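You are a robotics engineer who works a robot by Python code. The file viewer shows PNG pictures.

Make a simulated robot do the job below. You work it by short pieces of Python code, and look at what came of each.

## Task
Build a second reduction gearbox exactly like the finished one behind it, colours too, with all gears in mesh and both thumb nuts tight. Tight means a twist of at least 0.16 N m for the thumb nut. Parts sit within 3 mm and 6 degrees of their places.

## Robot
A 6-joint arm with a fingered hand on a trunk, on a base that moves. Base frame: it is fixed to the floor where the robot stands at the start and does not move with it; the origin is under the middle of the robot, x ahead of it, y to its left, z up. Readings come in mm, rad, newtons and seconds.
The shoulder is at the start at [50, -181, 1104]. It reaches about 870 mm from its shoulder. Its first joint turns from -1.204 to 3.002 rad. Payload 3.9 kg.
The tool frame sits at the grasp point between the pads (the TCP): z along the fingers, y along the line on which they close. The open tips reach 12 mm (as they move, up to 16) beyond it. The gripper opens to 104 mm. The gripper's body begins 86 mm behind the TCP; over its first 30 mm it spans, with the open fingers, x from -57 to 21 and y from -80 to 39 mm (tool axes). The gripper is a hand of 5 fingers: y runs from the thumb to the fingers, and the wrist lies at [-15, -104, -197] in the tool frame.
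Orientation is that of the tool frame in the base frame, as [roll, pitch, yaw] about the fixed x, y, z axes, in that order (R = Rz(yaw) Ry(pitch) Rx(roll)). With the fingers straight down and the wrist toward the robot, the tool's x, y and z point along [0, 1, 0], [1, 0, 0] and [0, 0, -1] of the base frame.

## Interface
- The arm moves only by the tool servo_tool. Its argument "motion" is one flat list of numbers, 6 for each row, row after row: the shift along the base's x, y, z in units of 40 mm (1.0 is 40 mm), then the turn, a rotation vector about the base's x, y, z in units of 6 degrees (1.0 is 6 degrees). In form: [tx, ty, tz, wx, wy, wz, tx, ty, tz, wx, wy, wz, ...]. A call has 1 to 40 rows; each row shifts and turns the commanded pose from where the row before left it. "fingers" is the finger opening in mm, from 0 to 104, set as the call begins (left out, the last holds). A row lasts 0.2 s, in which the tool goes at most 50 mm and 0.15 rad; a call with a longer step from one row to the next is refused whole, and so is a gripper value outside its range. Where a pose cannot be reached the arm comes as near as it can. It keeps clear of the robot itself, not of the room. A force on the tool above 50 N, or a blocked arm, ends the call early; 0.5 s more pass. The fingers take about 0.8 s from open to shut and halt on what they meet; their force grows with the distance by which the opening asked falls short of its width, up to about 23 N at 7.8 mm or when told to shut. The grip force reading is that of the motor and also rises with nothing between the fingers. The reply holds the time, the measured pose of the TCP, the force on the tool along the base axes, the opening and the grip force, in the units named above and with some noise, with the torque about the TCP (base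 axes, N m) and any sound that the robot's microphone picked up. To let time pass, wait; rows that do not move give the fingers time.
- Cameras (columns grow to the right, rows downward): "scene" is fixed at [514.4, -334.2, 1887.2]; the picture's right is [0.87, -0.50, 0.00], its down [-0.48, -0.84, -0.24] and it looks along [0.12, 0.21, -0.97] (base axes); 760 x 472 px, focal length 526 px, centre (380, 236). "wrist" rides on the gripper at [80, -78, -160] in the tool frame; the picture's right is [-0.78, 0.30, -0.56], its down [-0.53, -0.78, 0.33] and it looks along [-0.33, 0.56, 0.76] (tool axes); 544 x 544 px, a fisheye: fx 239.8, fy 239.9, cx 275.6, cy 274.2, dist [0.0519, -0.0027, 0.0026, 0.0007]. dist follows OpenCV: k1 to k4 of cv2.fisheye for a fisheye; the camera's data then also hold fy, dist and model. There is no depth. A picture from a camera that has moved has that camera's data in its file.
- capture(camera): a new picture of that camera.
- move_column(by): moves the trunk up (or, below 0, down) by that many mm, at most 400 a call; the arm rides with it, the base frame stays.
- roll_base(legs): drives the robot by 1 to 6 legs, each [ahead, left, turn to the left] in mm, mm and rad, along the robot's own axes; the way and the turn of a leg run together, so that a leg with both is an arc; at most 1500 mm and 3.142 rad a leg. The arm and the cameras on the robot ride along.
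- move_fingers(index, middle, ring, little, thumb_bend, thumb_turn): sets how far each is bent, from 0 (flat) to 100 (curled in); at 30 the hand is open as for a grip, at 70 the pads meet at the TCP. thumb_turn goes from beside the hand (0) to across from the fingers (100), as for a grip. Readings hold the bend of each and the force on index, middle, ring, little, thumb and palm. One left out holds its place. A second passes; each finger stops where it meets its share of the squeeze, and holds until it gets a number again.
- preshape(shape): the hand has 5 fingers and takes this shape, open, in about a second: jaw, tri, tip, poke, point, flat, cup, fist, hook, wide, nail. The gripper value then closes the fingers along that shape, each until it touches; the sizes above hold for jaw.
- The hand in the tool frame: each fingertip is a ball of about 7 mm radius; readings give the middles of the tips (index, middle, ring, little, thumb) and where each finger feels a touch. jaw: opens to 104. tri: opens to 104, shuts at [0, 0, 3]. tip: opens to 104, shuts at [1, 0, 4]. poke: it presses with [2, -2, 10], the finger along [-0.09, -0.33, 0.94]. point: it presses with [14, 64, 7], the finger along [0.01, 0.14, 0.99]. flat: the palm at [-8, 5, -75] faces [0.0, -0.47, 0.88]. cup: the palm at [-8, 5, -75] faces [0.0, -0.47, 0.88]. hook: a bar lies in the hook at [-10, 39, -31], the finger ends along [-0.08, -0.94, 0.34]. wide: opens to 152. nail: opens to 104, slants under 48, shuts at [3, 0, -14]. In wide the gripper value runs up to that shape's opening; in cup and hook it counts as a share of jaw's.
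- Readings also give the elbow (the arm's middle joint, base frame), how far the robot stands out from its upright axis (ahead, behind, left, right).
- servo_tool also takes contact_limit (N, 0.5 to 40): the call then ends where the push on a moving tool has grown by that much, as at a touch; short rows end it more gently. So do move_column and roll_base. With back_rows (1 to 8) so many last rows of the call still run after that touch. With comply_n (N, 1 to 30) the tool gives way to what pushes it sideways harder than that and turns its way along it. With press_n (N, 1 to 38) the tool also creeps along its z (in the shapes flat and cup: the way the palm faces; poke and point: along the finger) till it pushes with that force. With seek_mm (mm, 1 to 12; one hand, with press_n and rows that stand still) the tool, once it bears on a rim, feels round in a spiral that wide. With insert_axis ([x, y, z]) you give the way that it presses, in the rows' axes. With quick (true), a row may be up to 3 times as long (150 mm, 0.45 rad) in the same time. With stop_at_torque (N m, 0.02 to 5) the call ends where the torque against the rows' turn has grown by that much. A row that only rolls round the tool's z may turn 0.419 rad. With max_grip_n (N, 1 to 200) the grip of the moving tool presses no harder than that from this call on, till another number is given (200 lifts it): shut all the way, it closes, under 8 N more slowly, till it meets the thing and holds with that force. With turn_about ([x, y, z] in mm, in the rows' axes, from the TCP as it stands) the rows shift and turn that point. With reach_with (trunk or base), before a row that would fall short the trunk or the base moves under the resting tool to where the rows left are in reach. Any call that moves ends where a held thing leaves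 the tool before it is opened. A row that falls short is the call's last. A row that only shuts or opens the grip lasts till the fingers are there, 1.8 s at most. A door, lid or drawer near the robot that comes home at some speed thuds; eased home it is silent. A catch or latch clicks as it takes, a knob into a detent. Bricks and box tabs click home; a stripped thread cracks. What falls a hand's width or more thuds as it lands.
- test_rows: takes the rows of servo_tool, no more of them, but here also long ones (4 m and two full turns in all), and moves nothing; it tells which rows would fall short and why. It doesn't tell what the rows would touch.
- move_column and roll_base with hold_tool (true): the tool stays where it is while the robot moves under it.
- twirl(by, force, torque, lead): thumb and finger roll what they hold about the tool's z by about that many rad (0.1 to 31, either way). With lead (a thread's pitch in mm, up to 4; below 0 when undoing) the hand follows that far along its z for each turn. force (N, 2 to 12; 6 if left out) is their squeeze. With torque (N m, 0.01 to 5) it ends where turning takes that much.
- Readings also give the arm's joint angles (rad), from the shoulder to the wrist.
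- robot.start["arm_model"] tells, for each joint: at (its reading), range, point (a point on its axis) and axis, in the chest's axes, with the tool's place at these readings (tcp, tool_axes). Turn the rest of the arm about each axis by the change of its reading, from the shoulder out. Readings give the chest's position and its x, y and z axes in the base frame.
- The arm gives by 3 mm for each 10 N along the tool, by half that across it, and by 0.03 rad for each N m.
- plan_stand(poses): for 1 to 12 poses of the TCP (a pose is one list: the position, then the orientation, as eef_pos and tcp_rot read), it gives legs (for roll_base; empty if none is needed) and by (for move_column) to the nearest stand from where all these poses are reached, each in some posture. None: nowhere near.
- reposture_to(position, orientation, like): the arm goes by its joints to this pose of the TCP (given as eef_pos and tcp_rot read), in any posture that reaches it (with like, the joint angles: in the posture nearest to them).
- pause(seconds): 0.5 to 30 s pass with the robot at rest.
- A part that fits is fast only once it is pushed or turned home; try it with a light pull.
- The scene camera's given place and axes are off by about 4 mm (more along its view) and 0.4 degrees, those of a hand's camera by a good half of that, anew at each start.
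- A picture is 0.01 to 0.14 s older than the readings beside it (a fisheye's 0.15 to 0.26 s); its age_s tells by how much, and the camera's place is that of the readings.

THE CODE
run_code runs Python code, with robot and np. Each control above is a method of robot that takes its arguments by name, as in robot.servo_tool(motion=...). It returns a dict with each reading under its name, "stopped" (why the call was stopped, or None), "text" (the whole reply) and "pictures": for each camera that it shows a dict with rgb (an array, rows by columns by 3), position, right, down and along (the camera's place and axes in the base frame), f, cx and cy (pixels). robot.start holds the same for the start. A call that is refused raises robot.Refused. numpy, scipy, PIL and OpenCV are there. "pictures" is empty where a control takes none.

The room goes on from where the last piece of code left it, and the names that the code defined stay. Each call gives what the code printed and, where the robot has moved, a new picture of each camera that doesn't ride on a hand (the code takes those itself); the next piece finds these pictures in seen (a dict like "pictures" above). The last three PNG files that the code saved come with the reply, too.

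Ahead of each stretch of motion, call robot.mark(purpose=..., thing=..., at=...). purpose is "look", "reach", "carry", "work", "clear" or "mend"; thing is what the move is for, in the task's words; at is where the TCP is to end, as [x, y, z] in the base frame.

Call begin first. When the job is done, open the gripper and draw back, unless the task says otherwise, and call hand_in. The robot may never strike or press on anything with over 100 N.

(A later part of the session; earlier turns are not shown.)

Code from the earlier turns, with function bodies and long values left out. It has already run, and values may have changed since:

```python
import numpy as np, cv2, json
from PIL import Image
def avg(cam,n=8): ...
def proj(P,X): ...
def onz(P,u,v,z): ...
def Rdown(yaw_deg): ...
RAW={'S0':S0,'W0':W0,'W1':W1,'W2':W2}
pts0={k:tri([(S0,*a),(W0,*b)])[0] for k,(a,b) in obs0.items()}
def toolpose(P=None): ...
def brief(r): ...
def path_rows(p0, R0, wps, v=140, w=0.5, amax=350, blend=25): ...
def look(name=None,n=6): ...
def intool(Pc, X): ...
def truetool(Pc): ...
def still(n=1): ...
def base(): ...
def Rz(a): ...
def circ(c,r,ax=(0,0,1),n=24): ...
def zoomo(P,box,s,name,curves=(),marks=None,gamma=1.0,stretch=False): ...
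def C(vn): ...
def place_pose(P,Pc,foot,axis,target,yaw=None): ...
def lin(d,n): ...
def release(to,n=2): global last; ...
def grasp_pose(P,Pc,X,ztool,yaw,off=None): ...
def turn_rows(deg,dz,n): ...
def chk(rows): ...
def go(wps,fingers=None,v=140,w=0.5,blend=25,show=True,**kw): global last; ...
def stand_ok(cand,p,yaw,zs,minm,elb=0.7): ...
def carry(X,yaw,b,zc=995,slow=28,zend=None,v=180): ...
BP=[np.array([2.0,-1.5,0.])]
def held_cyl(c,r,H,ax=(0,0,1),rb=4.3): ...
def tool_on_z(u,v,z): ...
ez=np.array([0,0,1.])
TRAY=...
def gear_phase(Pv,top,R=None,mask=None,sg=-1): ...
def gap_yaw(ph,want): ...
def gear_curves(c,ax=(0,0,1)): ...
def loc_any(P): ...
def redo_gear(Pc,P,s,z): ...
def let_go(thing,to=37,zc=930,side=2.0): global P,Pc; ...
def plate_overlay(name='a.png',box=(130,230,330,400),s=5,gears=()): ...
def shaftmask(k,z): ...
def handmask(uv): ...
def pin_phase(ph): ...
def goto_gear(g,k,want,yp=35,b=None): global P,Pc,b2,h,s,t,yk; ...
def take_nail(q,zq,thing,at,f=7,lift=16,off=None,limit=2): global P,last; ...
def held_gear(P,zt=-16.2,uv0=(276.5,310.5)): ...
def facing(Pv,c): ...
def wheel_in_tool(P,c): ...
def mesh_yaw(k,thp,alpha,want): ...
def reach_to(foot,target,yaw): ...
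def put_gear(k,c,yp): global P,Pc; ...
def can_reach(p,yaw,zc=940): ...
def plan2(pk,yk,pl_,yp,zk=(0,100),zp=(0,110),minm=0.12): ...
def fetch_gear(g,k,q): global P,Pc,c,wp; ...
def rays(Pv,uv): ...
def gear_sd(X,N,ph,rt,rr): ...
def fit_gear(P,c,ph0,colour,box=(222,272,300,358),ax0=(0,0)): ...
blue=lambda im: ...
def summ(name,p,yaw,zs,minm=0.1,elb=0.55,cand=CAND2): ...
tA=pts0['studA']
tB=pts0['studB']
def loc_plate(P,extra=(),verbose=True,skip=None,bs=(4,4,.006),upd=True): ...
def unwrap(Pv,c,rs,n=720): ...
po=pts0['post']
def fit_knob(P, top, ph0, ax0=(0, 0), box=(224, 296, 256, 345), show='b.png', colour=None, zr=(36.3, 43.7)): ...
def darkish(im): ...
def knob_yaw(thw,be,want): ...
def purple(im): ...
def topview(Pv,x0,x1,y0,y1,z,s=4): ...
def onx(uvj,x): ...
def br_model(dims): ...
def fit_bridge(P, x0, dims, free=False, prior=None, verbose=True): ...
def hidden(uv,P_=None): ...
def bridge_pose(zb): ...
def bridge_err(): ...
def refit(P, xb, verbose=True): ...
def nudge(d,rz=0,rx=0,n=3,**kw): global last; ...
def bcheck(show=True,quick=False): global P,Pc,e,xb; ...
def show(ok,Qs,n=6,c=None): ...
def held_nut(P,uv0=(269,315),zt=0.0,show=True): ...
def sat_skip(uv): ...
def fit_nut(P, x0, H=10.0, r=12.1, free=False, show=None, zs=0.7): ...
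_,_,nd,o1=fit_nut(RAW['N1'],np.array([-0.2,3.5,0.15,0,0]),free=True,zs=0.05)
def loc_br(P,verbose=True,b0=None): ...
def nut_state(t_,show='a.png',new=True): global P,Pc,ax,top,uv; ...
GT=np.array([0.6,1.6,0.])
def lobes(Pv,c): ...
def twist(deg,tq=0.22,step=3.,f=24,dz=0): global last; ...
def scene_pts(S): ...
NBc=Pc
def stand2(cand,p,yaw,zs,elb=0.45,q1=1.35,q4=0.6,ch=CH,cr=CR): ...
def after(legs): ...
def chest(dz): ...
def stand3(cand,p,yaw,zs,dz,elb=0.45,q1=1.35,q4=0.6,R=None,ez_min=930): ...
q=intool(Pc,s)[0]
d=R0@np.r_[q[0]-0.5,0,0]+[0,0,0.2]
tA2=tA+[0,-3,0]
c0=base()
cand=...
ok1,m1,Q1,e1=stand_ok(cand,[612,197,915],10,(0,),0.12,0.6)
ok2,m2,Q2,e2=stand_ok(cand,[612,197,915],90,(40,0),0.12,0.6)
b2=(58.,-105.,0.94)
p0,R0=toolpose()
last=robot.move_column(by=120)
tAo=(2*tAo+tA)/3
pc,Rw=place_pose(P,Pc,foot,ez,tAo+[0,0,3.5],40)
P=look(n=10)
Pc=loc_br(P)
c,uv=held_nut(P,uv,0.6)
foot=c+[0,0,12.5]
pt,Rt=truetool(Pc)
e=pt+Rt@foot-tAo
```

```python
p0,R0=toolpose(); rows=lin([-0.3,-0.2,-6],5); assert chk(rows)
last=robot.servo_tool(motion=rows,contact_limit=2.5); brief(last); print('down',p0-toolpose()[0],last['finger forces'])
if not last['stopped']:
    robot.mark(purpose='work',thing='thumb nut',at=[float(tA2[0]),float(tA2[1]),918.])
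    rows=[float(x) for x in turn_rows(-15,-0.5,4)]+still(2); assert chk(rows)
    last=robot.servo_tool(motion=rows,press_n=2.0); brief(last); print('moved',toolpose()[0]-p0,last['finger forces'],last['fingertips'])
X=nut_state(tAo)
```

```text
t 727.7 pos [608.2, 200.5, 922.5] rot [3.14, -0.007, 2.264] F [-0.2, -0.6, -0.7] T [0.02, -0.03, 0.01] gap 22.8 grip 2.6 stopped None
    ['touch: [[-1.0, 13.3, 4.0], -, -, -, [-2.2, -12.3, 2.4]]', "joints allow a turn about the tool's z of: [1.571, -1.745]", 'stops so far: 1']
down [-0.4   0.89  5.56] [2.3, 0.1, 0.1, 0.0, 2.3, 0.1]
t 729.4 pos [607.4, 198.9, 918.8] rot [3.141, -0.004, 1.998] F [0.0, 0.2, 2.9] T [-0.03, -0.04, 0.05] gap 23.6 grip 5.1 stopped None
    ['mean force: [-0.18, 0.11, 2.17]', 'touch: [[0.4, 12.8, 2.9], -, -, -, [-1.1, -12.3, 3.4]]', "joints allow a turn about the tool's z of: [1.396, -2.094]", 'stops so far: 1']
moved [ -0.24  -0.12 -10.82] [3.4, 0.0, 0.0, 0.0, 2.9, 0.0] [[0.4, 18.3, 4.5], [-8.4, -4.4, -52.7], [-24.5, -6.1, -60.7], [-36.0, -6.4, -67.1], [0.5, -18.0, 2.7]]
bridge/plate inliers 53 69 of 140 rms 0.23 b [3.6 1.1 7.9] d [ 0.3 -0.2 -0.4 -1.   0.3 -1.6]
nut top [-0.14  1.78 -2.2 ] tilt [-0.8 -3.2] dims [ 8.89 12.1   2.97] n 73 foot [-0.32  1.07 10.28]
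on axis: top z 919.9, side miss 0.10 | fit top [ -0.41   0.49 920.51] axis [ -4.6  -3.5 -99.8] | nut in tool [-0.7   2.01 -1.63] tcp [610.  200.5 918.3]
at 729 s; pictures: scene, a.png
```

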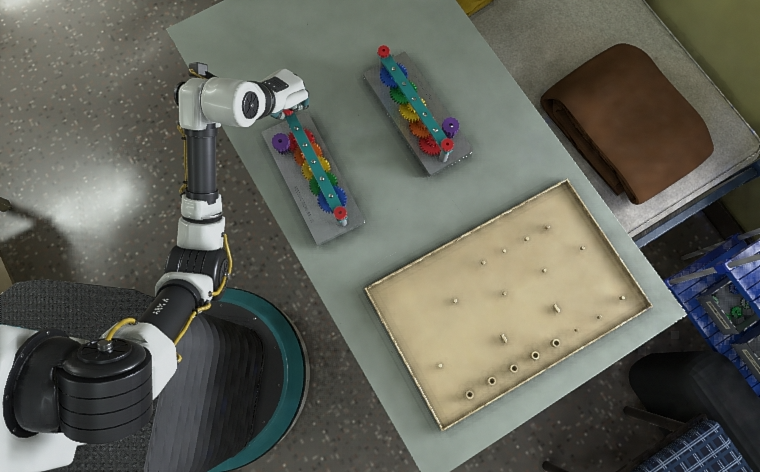

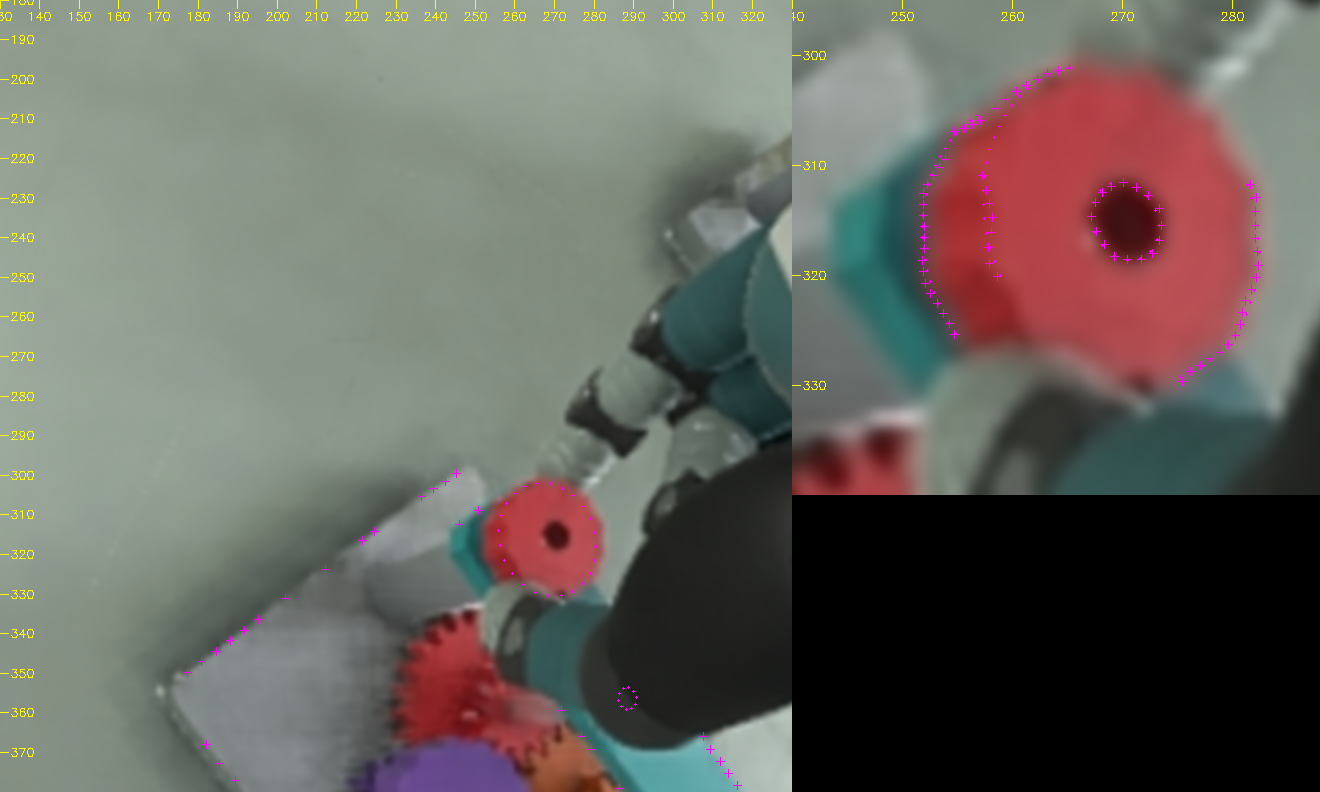

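```python
p0,_=toolpose()
last=robot.twirl(by=8,force=6,torque=0.09,lead=0.4); print(last['text']); print('hand moved',toolpose()[0]-p0)
X=nut_state(tAo)
```

```text
clock: 753.8
eef_pos: [607.7, 199.0, 916.3]
tcp_rot: [-3.141, -0.002, 1.998]
ft_force: [0.3, -0.1, -0.1]
ft_torque: [-0.02, 0.0, -0.05]
finger_gap: 30.5
grasp_force: 0.1
shape: tip
bend: [59.0, 92.0, 94.0, 95.0, 61.0, 100.0]
finger forces: [0.1, 0.0, 0.0, 0.0, 0.0, 0.0]
fingertips: [[5.4, 22.0, 3.7], [-8.7, -2.7, -46.1], [-25.2, -5.4, -53.9], [-36.4, -7.8, -61.0], [-6.0, -21.0, 2.4]]
joint angles: [0.557, -0.054, 0.0, 1.644, -0.354, -1.576, 0.419]
elbow: [317.7, -31.7, 959.5]
trunk travel left (down, up): [-335.0, 122.0]
robot x, y, heading: [61.5, -102.8, 0.939]
stands out: [618.0, 298.0, 284.0, 328.0]
chest position: [53.3, -121.2, 1230.2]
chest axes: [[0.5879, 0.8078, -0.042], [-0.8085, 0.5885, 0.0019], [0.0263, 0.0329, 0.9991]]
stops so far: 1
fingers rolled: 7.959
strokes: 12
hand moved [ 0.51 -0.08 -0.25]
bridge/plate inliers 56 70 of 140 rms 0.25 b [2.8 0.6 7.8] d [-0.2  0.2  0.4 -0.2 -0.2 -0.8]
nut top [-0.06  2.05 -1.67] tilt [-0.8 -4.5] dims [ 8.89 12.1   3.  ] n 74 foot [-0.24  1.06 10.79]
on axis: top z 918.0, side miss 0.10 | fit top [ -0.46   0.34 918.7 ] axis [ -6.7  -4.5 -99.7] | nut in tool [-0.49  2.39 -1.  ] tcp [609.7 200.2 917. ]
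at 754 s; pictures: scene, a.png
```

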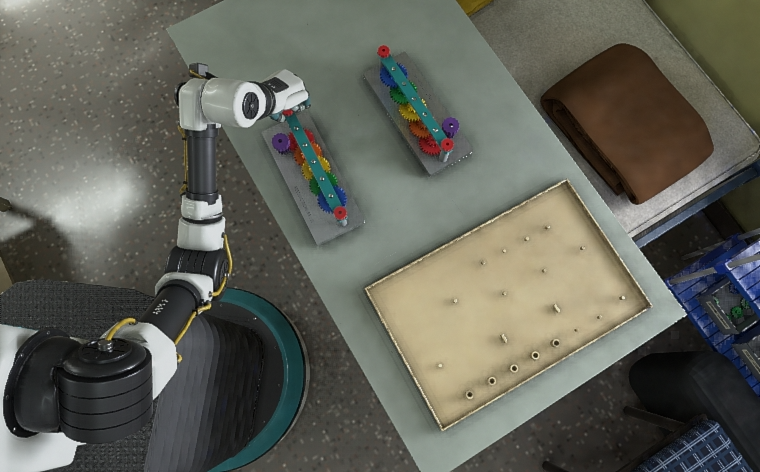

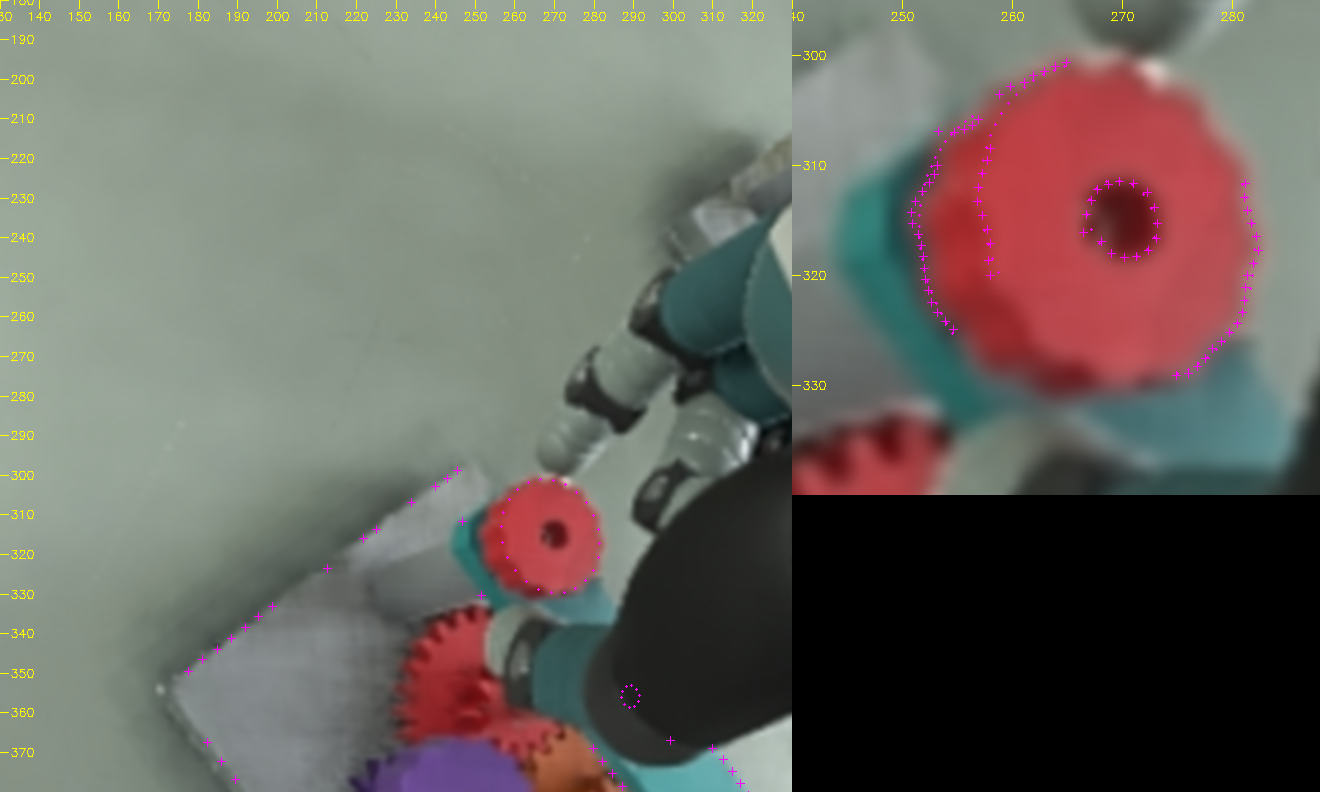

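```python
p0,_=toolpose()
last=robot.twirl(by=8,force=6,torque=0.06,lead=0.3); print(last['text']); print('hand moved',toolpose()[0]-p0)
X=nut_state(tAo)
```

```text
clock: 778.5
eef_pos: [607.7, 199.1, 916.4]
tcp_rot: [-3.141, -0.004, 1.998]
ft_force: [-0.5, -0.1, -0.1]
mean force: [-0.44, -0.5, 0.35]
ft_torque: [0.01, -0.02, 0.05]
finger_gap: 24.1
grasp_force: 0.0
shape: tip
bend: [58.0, 96.0, 97.0, 98.0, 64.0, 100.0]
finger forces: [0.0, 0.0, 0.1, 0.1, 0.0, 0.0]
fingertips: [[5.4, 22.0, 3.7], [-8.3, -2.7, -51.7], [-24.3, -7.0, -57.8], [-35.6, -7.2, -64.3], [-4.6, -20.0, 4.0]]
joint angles: [0.557, -0.054, 0.0, 1.644, -0.354, -1.576, 0.419]
elbow: [317.7, -31.7, 959.5]
trunk travel left (down, up): [-335.0, 122.0]
robot x, y, heading: [61.5, -102.8, 0.939]
stands out: [617.0, 298.0, 284.0, 328.0]
chest position: [53.3, -121.2, 1230.2]
chest axes: [[0.5879, 0.8078, -0.042], [-0.8085, 0.5885, 0.0019], [0.0263, 0.0328, 0.9991]]
stops so far: 1
fingers rolled: 7.959
strokes: 11
hand moved [0.01 0.04 0.1 ]
bridge/plate inliers 62 65 of 140 rms 0.25 b [2.8 0.9 8.2] d [-0.3  0.2  0.4 -0.4  0.1 -1.1]
nut top [-0.1   1.66 -0.29] tilt [ 1.7 -0.2] dims [ 8.89 12.1   2.99] n 71 foot [ 0.27  1.62 12.21]
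on axis: top z 915.7, side miss 0.10 | fit top [ -0.87   0.4  917.33] axis [  -1.6    2.7 -100. ] | nut in tool [-0.76  2.35  1.35] tcp [609.7 200.5 917. ]
at 778 s; pictures: scene, a.png
```

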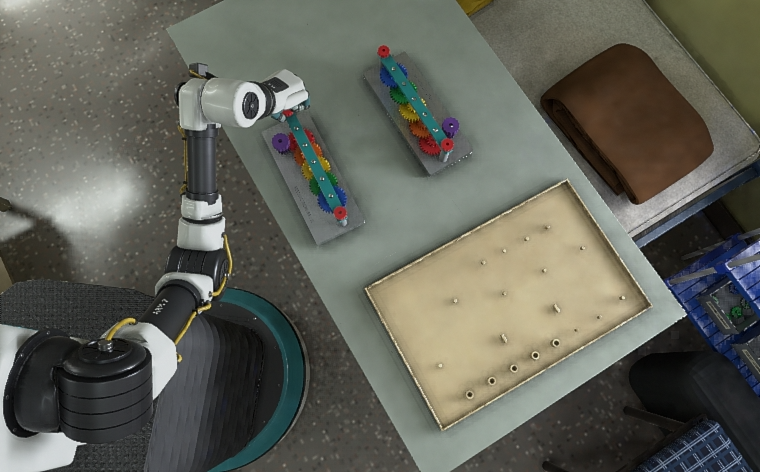

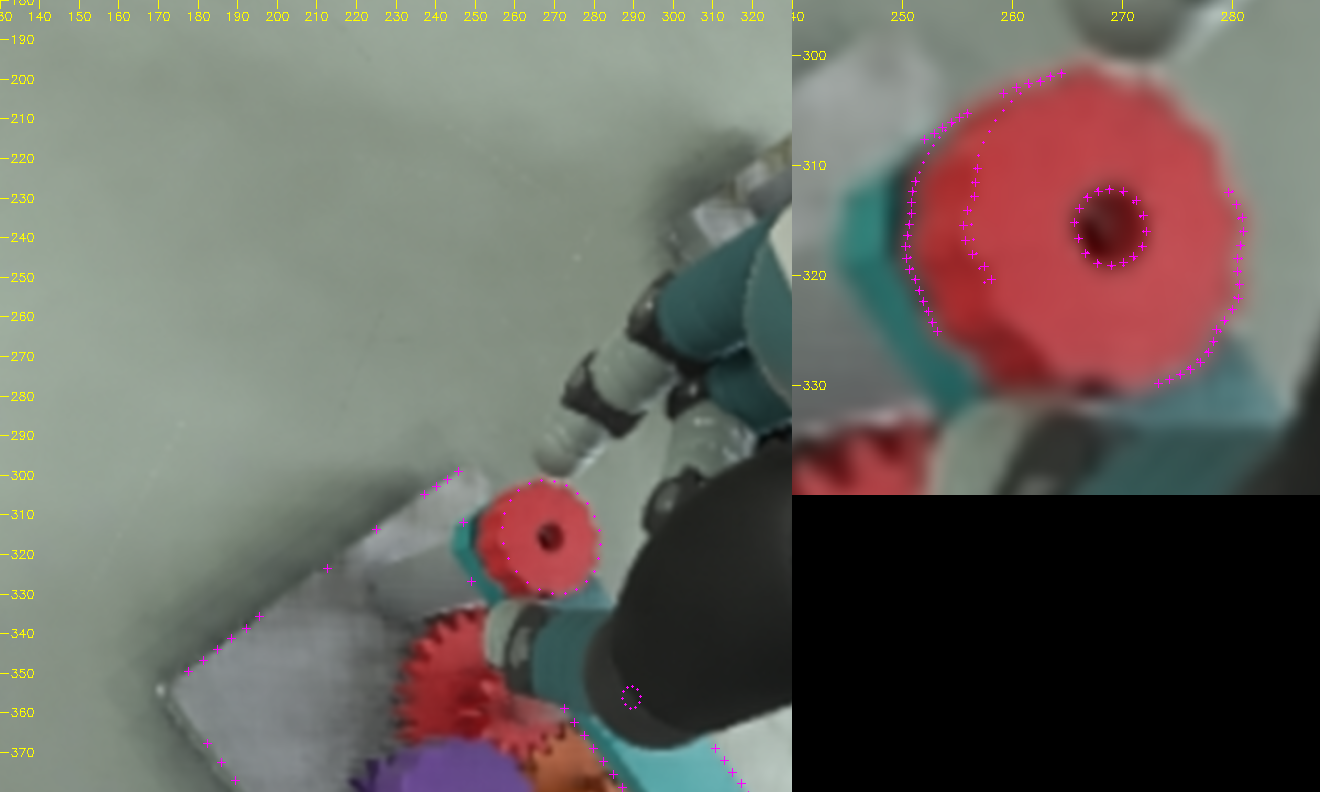

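```python
p0,_=toolpose()
last=robot.twirl(by=2.8,force=6,torque=0.06,lead=0.2); print(last['text']); print('hand moved',toolpose()[0]-p0)
X=nut_state(tAo)
```

```text
clock: 787.5
eef_pos: [607.9, 199.4, 916.0]
tcp_rot: [-3.141, -0.002, 1.998]
ft_force: [0.2, 0.1, 0.1]
mean force: [-0.67, -0.62, -0.17]
ft_torque: [-0.02, -0.03, -0.02]
finger_gap: 30.9
grasp_force: 0.1
shape: tip
bend: [57.0, 95.0, 97.0, 99.0, 58.0, 100.0]
finger forces: [0.0, 0.1, 0.0, 0.0, 0.0, 0.1]
fingertips: [[0.6, 22.8, 3.6], [-8.4, -4.4, -50.9], [-25.9, -5.4, -57.4], [-36.3, -6.5, -64.7], [1.5, -21.5, 3.0]]
joint angles: [0.557, -0.054, 0.0, 1.642, -0.354, -1.574, 0.419]
elbow: [317.7, -31.7, 959.5]
trunk travel left (down, up): [-335.0, 122.0]
robot x, y, heading: [61.5, -102.9, 0.939]
stands out: [615.0, 298.0, 284.0, 328.0]
chest position: [53.3, -121.2, 1230.2]
chest axes: [[0.588, 0.8078, -0.0421], [-0.8084, 0.5886, 0.0019], [0.0263, 0.0329, 0.9991]]
stops so far: 1
fingers rolled: 2.025
strokes: 3
stopped: the twist at the wrist rose to the torque asked for
hand moved [ 0.21  0.27 -0.28]
bridge/plate inliers 48 74 of 137 rms 0.22 b [2.8 0.4 7.4] d [-0.2  0.1  0.3  0.2 -0.5 -0.3]
nut top [-0.16  1.68  0.01] tilt [ 0.3 -1.2] dims [ 8.89 12.1   3.02] n 73 foot [-0.09  1.41 12.5 ]
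on axis: top z 915.9, side miss 0.09 | fit top [ -0.48   0.27 916.92] axis [  -2.3   -0.2 -100. ] | nut in tool [-0.67  1.94  0.98] tcp [610.  200.4 916.9]
at 787 s; pictures: scene, a.png
```

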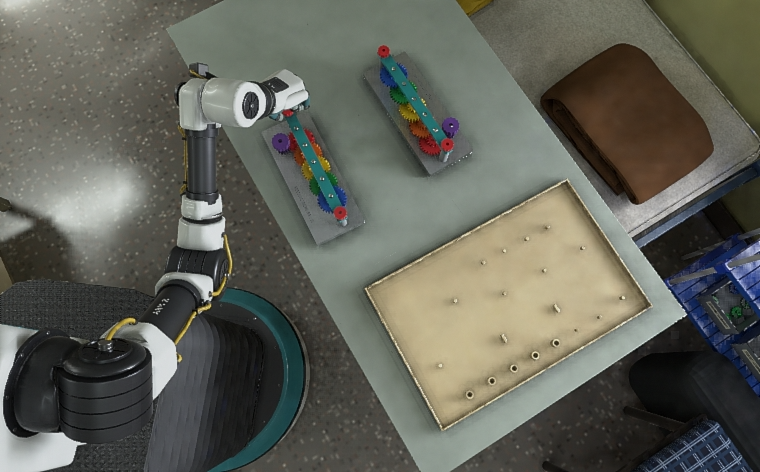

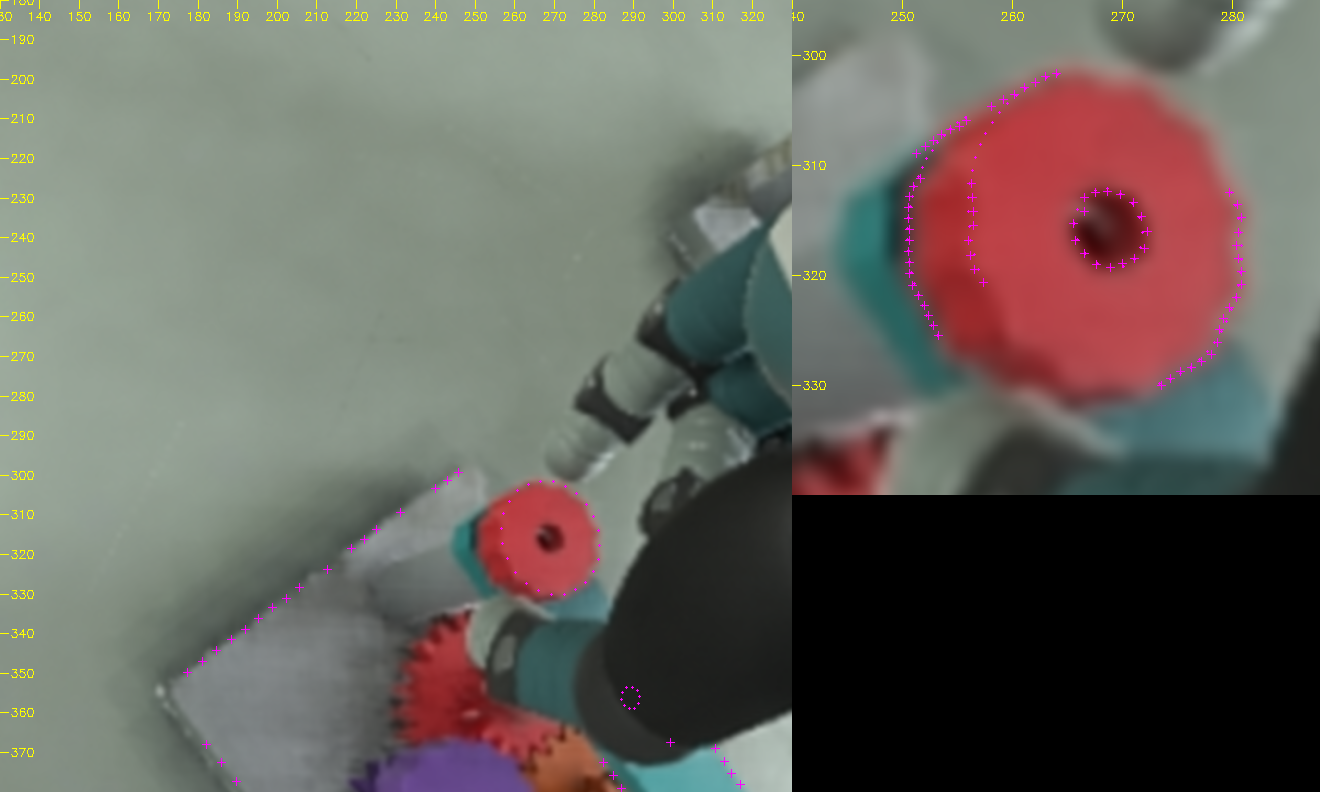

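```python
nutA=np.r_[tAo[:2],916.7]
robot.mark(purpose='reach',thing='thumb nut',at=[float(tA2[0]),float(tA2[1]),917.])
pc,Rw=grasp_pose(P,Pc,nutA,0.8,92,GT); p0,R0=toolpose(P)
go([(p0+[0,0,12],R0),(pc+[0,0,26],Rw)],v=80,blend=6,fingers=36)
last=robot.preshape(shape='tri'); brief(last)
go([(pc+[0,0,16],Rw)],v=15,fingers=38); print(last['fingertips'],last['joint angles'])
P=look(n=8); Pc=loc_br(P); uv=proj(Pc,nutA)[0]; X=nut_state(tAo,new=False); print(intool(Pc,nutA))
```

```text
t 790.6 pos [610.2, 198.6, 944.0] rot [3.14, 0.0, -3.111] F [0.5, 0.0, 0.7] T [0.03, 0.0, -0.01] gap 36.3 grip 0.0 stopped None
    ["joints allow a turn about the tool's z of: [2.443, -0.873]", 'stops so far: 1']
t 791.5 pos [610.2, 198.6, 944.1] rot [3.14, 0.0, -3.112] F [-0.2, 0.8, 0.2] T [-0.01, -0.01, 0.03] gap 93.1 grip 0.1 stopped None
    ['stops so far: 1']
t 793.1 pos [611.8, 199.9, 932.4] rot [-3.14, 0.006, -3.114] F [0.0, -0.5, 0.0] T [0.0, -0.03, 0.01] gap 40.9 grip 0.1 stopped None
    ["joints allow a turn about the tool's z of: [2.443, -0.873]", 'stops so far: 1']
[[9.8, 24.1, 3.3], [-8.9, 24.2, 3.2], [-25.0, -7.1, -56.2], [-36.0, -8.7, -62.8], [-0.5, -30.0, 1.4]] [0.641, 0.293, 0.0, 1.639, 0.667, -1.681, -0.492]
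bridge/plate inliers 48 67 of 118 rms 0.18 b [3.8 1.4 5.5] d [-0.2  0.2  0.3  0.4 -2.3  0.9]
bridge/plate inliers 48 67 of 118 rms 0.18 b [3.8 1.4 5.5] d [-0.2  0.2  0.3  0.4 -2.3  0.9]
nut top [ 2.16  1.22 18.7 ] tilt [-2.8 -4.9] dims [ 8.89 12.1   2.85] n 57 foot [ 1.54  0.16 31.14]
on axis: top z 915.7, side miss 0.21 | fit top [  0.61   1.35 913.69] axis [  5.4  -8.7 -99.5] | nut in tool [ 2.96  0.04 16.67] tcp [614.8 200.9 932.4]
[[ 2.81 -0.12 15.7 ]]
at 793 s; pictures: scene, a.png
```

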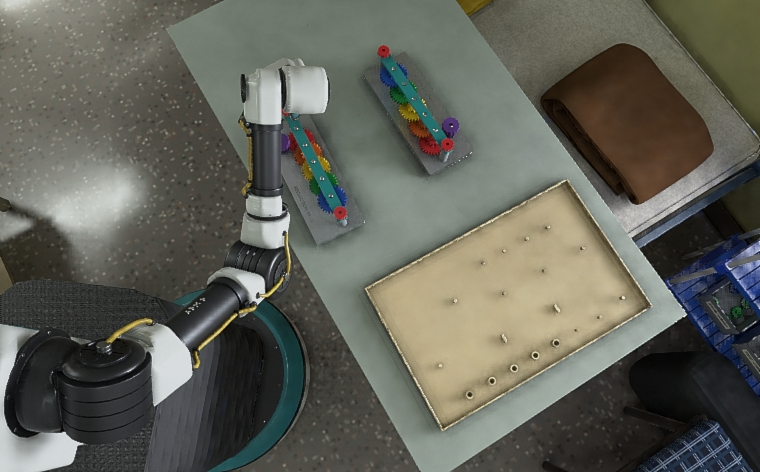

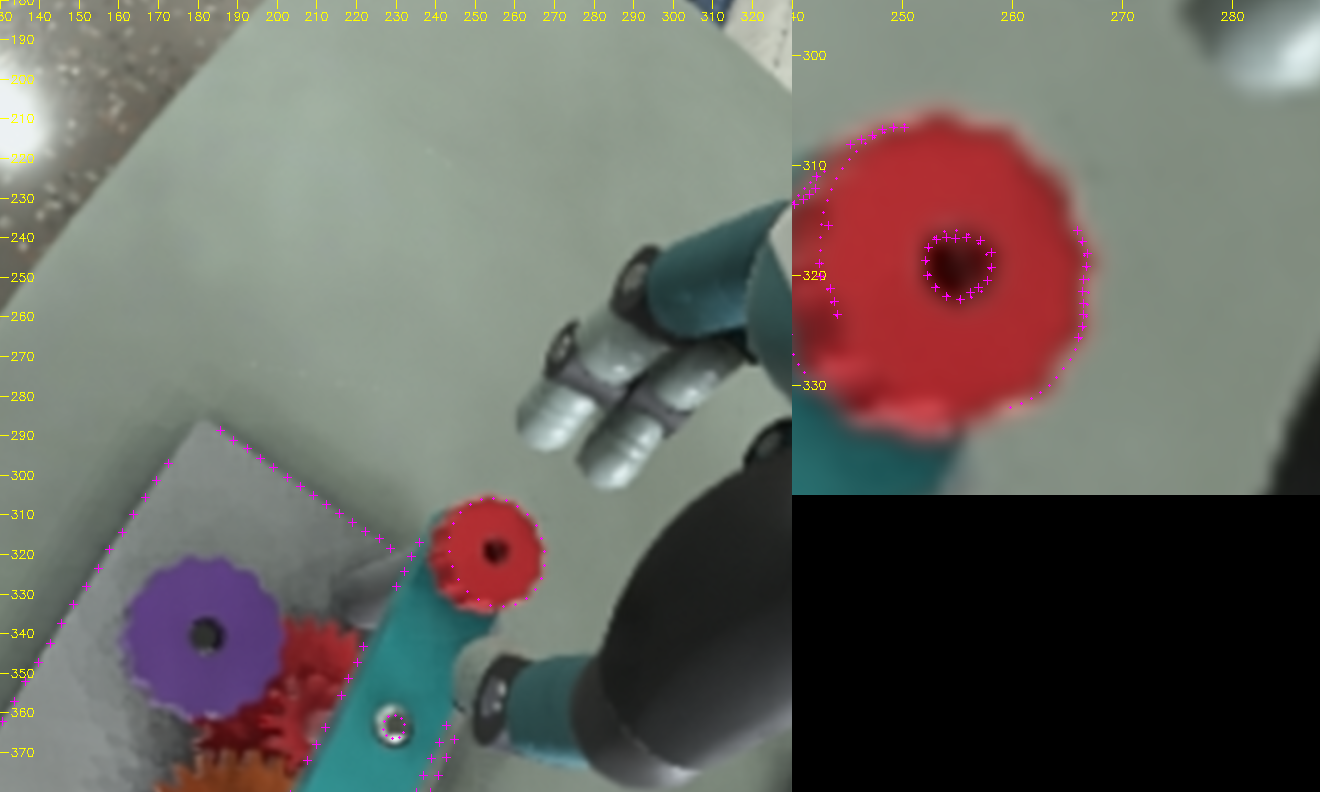

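```python
pc,Rw=grasp_pose(P,Pc,nutA,1.0,92,[0.5,1.0,0]); p0,R0=toolpose(P)
rows=path_rows(p0,R0,[(pc+[0,0,9],Rw),(pc,Rw)],v=22,blend=3); assert chk(rows)
last=robot.servo_tool(motion=rows,contact_limit=2.5); brief(last)
P=look(n=8); Pc=loc_br(P); q=intool(Pc,nutA)[0]; print('nut in tool',q)
if not last['stopped'] and np.hypot(*(q[:2]-[0.5,1.0]))<2.0 and abs(q[2]-1.0)<2:
    robot.mark(purpose='work',thing='thumb nut',at=[float(tA2[0]),float(tA2[1]),917.])
    last=robot.servo_tool(motion=still(3),fingers=0,max_grip_n=18); brief(last); print(last['finger forces'],last['fingertips'])
    P=look(n=8)
zoomo(P,(225,265,315,365),9,'a.png')
```

```text
t 794.2 pos [610.7, 198.4, 918.6] rot [-3.14, 0.006, -3.114] F [0.2, -0.1, -0.1] T [-0.01, 0.01, -0.01] gap 38.1 grip 0.1 stopped None
    ["joints allow a turn about the tool's z of: [2.443, -0.873]", 'stops so far: 1']
bridge/plate inliers 36 38 of 79 rms 0.19 b [3.  0.9 6.8] d [ 0.4 -0.2 -0.5 -0.9 -0.5 -1. ]
nut in tool [0.71 1.75 2.94]
t 796.1 pos [610.3, 199.2, 918.5] rot [-3.141, 0.005, -3.112] F [1.6, 2.6, -0.2] T [0.06, -0.01, 0.03] gap 15.9 grip 18.0 stopped None
    ['mean force: [0.01, 0.85, 0.27]', 'touch: [[5.5, 10.4, 5.0], [-7.0, 10.9, 4.5], -, -, [0.5, -11.3, 2.9]]', "joints allow a turn about the tool's z of: [2.443, -0.873]", 'stops so far: 1']
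[7.8, 7.0, 0.1, 0.0, 12.6, 0.0] [[9.3, 15.6, 4.7], [-8.9, 15.0, 4.0], [-25.4, -6.3, -62.4], [-36.1, -7.2, -68.4], [0.5, -16.6, 3.3]]
at 796 s; pictures: scene, a.png
```

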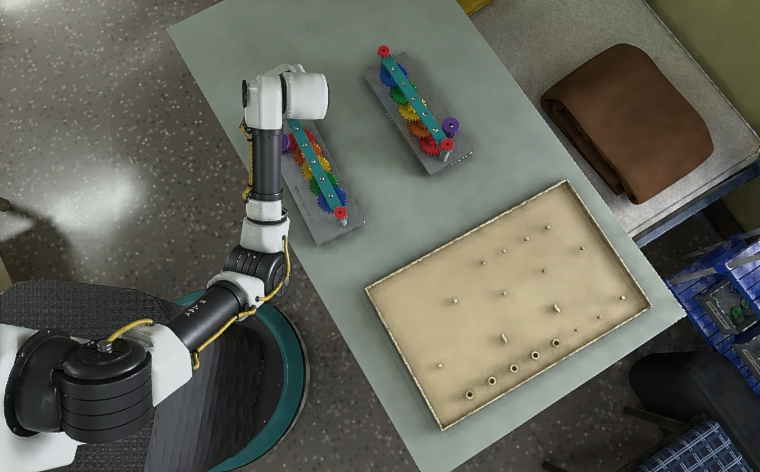

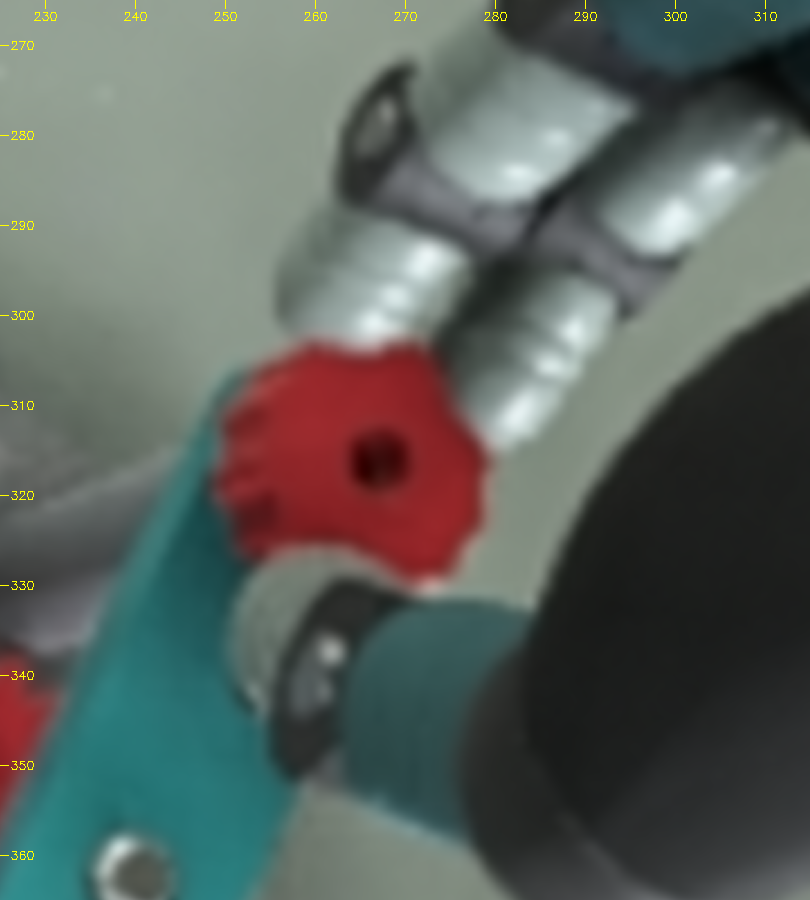

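```python
twist(81,tq=0.25,step=3.,dz=-1.2)
last=robot.pause(seconds=0.5); print(last['ft_torque'],last['mean force'],last.get('sound'),last.get('touch'),last['finger forces'])
P=look(n=8); zoomo(P,(225,265,315,365),9,'a.png')
```

```text
t 802.9 pos [610.2, 199.3, 918.5] rot [3.14, -0.002, 2.037] F [-0.2, 1.6, -0.2] T [0.06, -0.03, 0.27] gap 13.4 grip 22.6 stopped stopped in row 24: the torque grew by the amount asked; the commanded pose is now the measured one
    ['touch: [[7.0, 10.0, 3.9], [-7.7, 9.4, 3.5], -, -, [0.5, -11.8, 3.1]]', "joints allow a turn about the tool's z of: [1.396, -2.094]", 'stops so far: 1', 'stopped in row 24: the torque grew by the amount asked; the commanded pose is now the measured one']
turned -65.1 deg moved [-0.12  0.56  1.25] [15.2, 9.2, 0.0, 0.0, 20.8, 0.0] [[9.0, 13.0, 4.2], [-9.7, 12.4, 3.9], [1.2, -17.5, 3.2]]
[0.01, -0.01, 0.23] [0.1, 0.72, 0.03] None [[6.6, 10.3, 3.2], [-7.5, 9.7, 3.4], None, None, [0.8, -11.8, 2.6]] [14.9, 9.6, 0.0, 0.0, 20.8, 0.0]
at 803 s; pictures: scene, a.png
```

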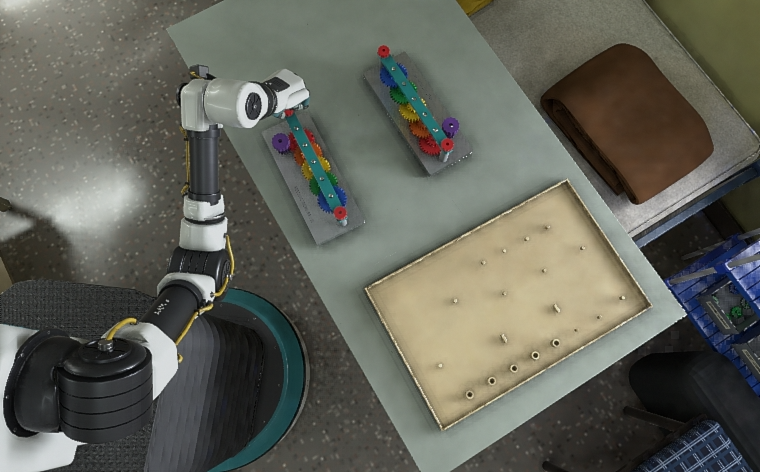

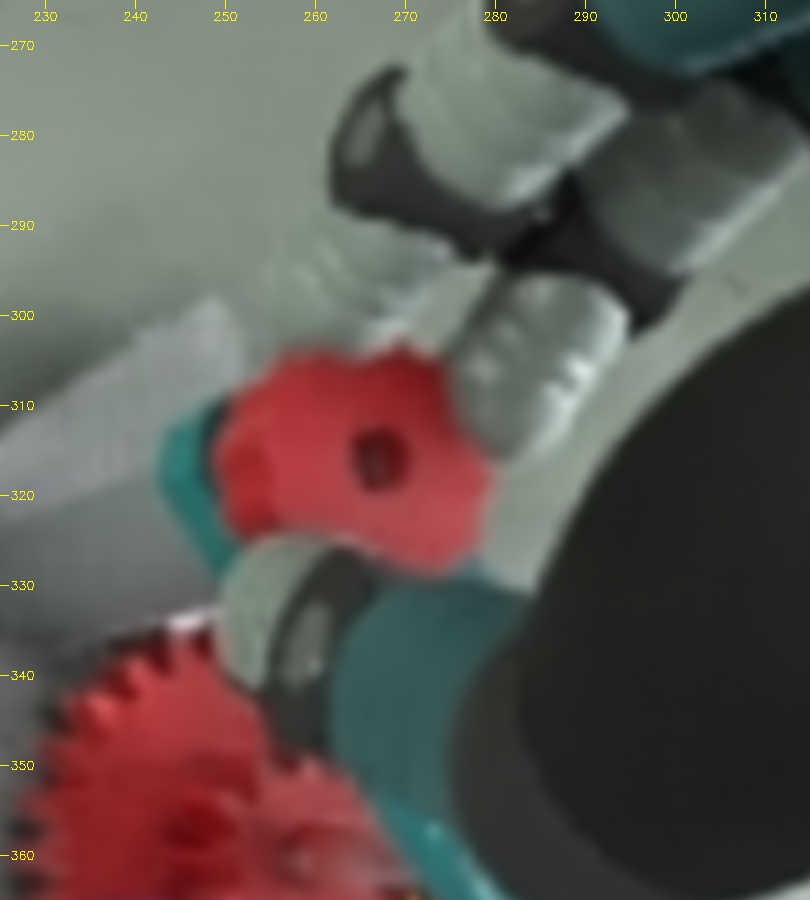

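```python
p0,R0=toolpose(); robot.mark(purpose='clear',thing='thumb nut',at=[540.,230.,1040.]); release(44)
p0,R0=toolpose()
for tg_,yw in (([540,230,1040],35),([550,240,1040],45),([580,240,1040],45),([600,220,1040],40)):
    wps=[(p0+[0,0,40],R0),(np.array(tg_,float),Rdown(yw))]
    if chk(path_rows(p0,R0,wps,v=130,blend=15)): break
print(tg_,yw); robot.mark(purpose='clear',thing='thumb nut',at=[float(v) for v in tg_]); go(wps,v=130,blend=15,fingers=70)
P=look(n=16); Pc=loc_br(P); RAW['F']=P; Fc=Pc
S7=avg('scene',16)
zoomo(S7,(250,35,490,255),5,'a.png')
Image.fromarray(np.clip(P['rgb'],0,255).astype(np.uint8)).resize((1088,1088),Image.BICUBIC).save('b.png')
```

```text
t 805.0 pos [609.8, 199.4, 918.7] rot [3.14, -0.001, 2.029] F [0.0, 0.4, -0.3] T [0.01, -0.01, 0.02] gap 44.5 grip 0.1 stopped None
    ['mean force: [0.26, 0.21, -0.17]', "joints allow a turn about the tool's z of: [1.396, -2.094]", 'stops so far: 1']
[540, 230, 1040] 35
t 807.1 pos [539.8, 228.7, 1040.5] rot [3.139, -0.003, 2.173] F [0.0, 0.5, -0.5] T [0.0, -0.01, -0.01] gap 68.9 grip 0.0 stopped None
    ["joints allow a turn about the tool's z of: [0.175, -1.047]", 'stops so far: 1']
bridge/plate inliers 43 75 of 124 rms 0.18 b [3.9 0.9 6.1] d [ 0.2 -0.1 -0.2 -0.1 -0.1 -0.5]
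at 807 s; pictures: scene, a.png, b.png
```

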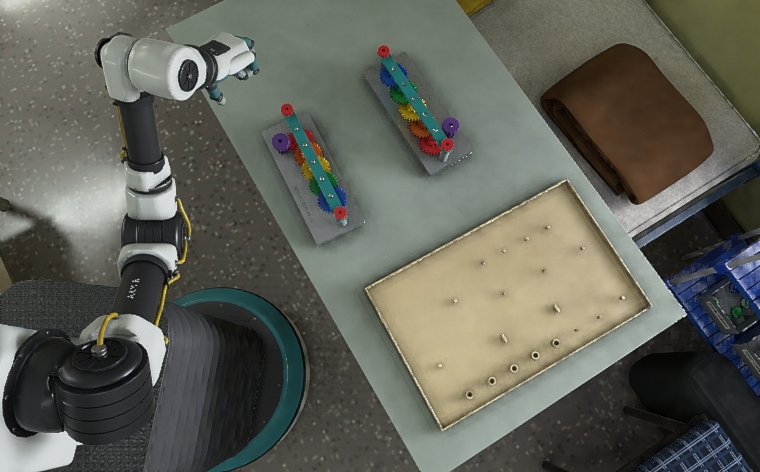

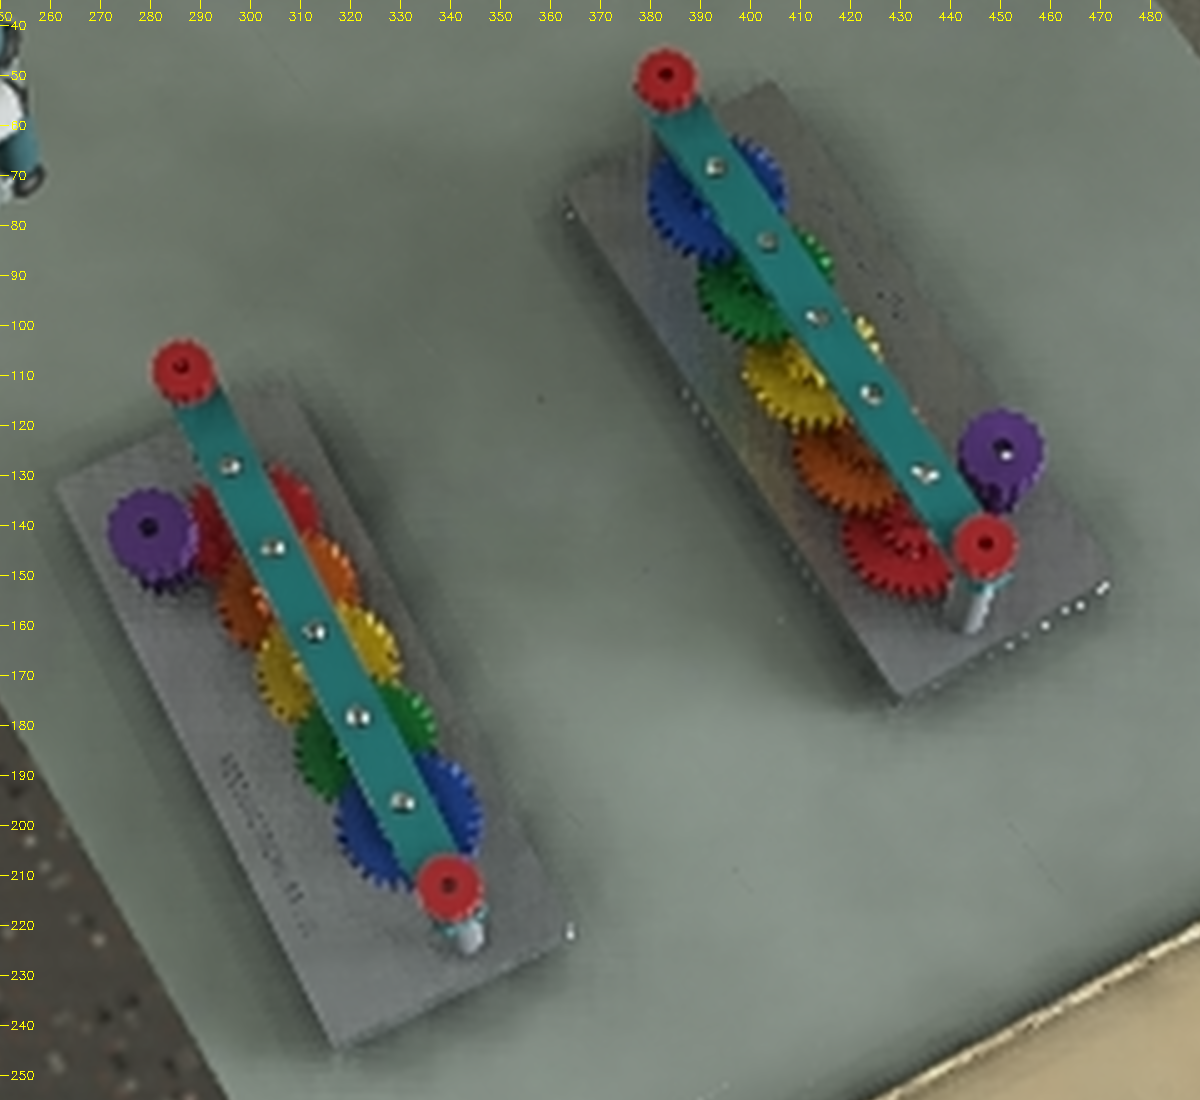

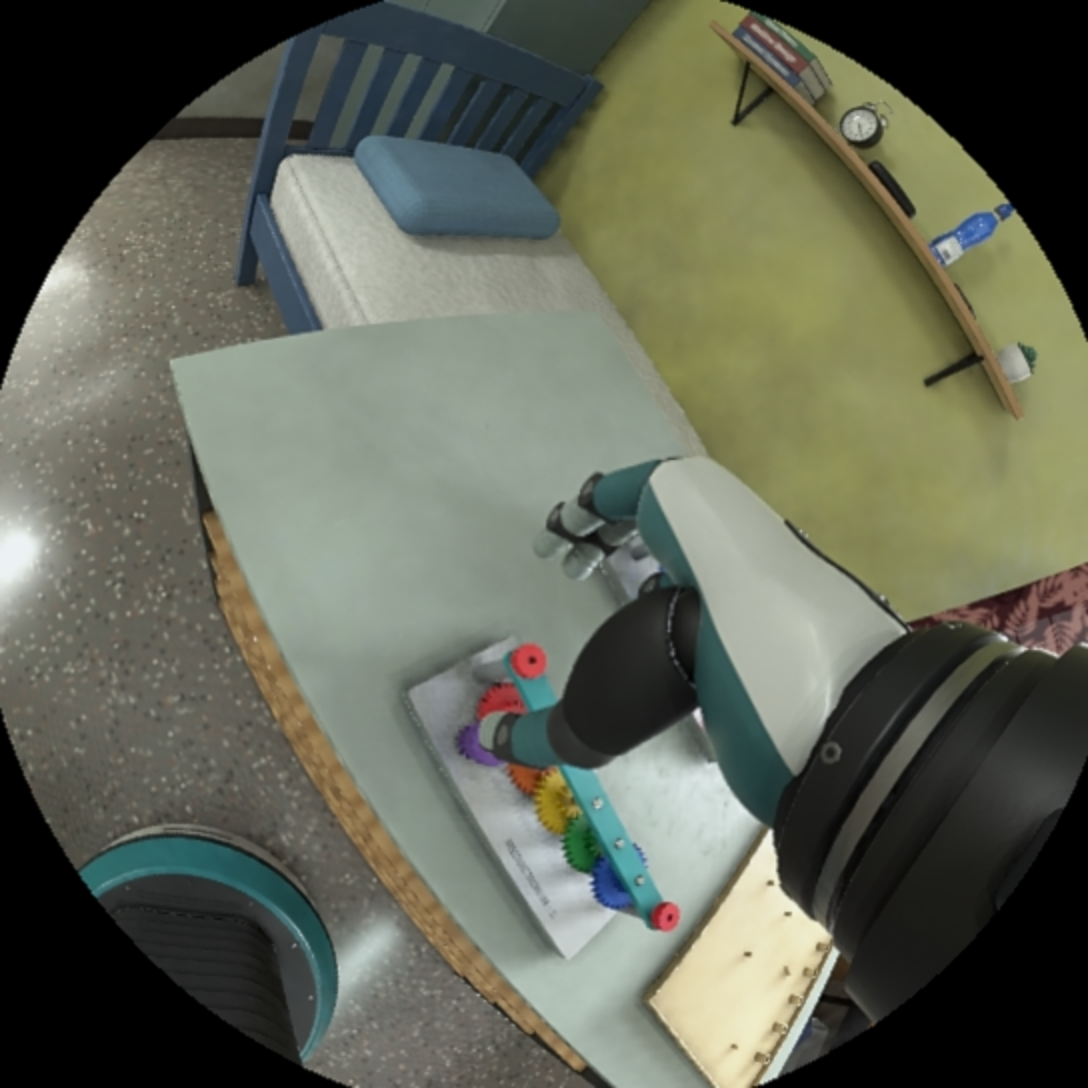

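```python
def gearbox_curves(Pv,cs,knob,nuts):
    out=[]
    for k,c_ in enumerate(cs):
        z=840.5+9*k-(1 if k else 0)*0; out+=[proj(Pv,circ(np.r_[c_[:2],z+7.5],29.6,n=56))]
    out+=[proj(Pv,circ(np.r_[knob[:2],884.5],17))]+[proj(Pv,circ(np.r_[n_[:2],916.7],12.1)) for n_ in nuts]
    return out
hs=[pts0['h%d'%k] for k in range(1,6)]
o1=zoomo(P,(195,310,350,485),5.5,None,gearbox_curves(Pc,hs,po,[tA,tB]))
o2=zoomo(RAW['NB'],(90,150,270,345),962/195,None,gearbox_curves(NBc,hs,po,[tB]))
h_=min(len(o1),len(o2)); Image.fromarray(np.hstack([o1[:h_],o2[:h_]])).save('a.png')
Sv=dict(C('S2')); Sv['rgb']=S7['rgb']
mA,mB=pts0['mnutB'],pts0['mnutA']; u_=(mB-mA)/np.linalg.norm(mB-mA); mc=(mA+mB)/2; ms=[mc+u_*40.4*(k-2) for k in range(5)]; mk=ms[0]+40*np.array([u_[1],-u_[0],0])
sh=np.array([0,-2.8,0])
zoomo(Sv,(250,35,490,255),5,'b.png',gearbox_curves(Sv,[h+sh for h in hs],po+sh,[tA+sh,tB+sh])+gearbox_curves(Sv,ms,mk,[mA,mB]))
S0=RAW['S0']; Image.fromarray(np.hstack([np.clip(S0['rgb'],0,255),np.clip(S7['rgb'],0,255)]).astype(np.uint8)).save('c.png')
```

```text
at 807 s; pictures: a.png, b.png, c.png
```

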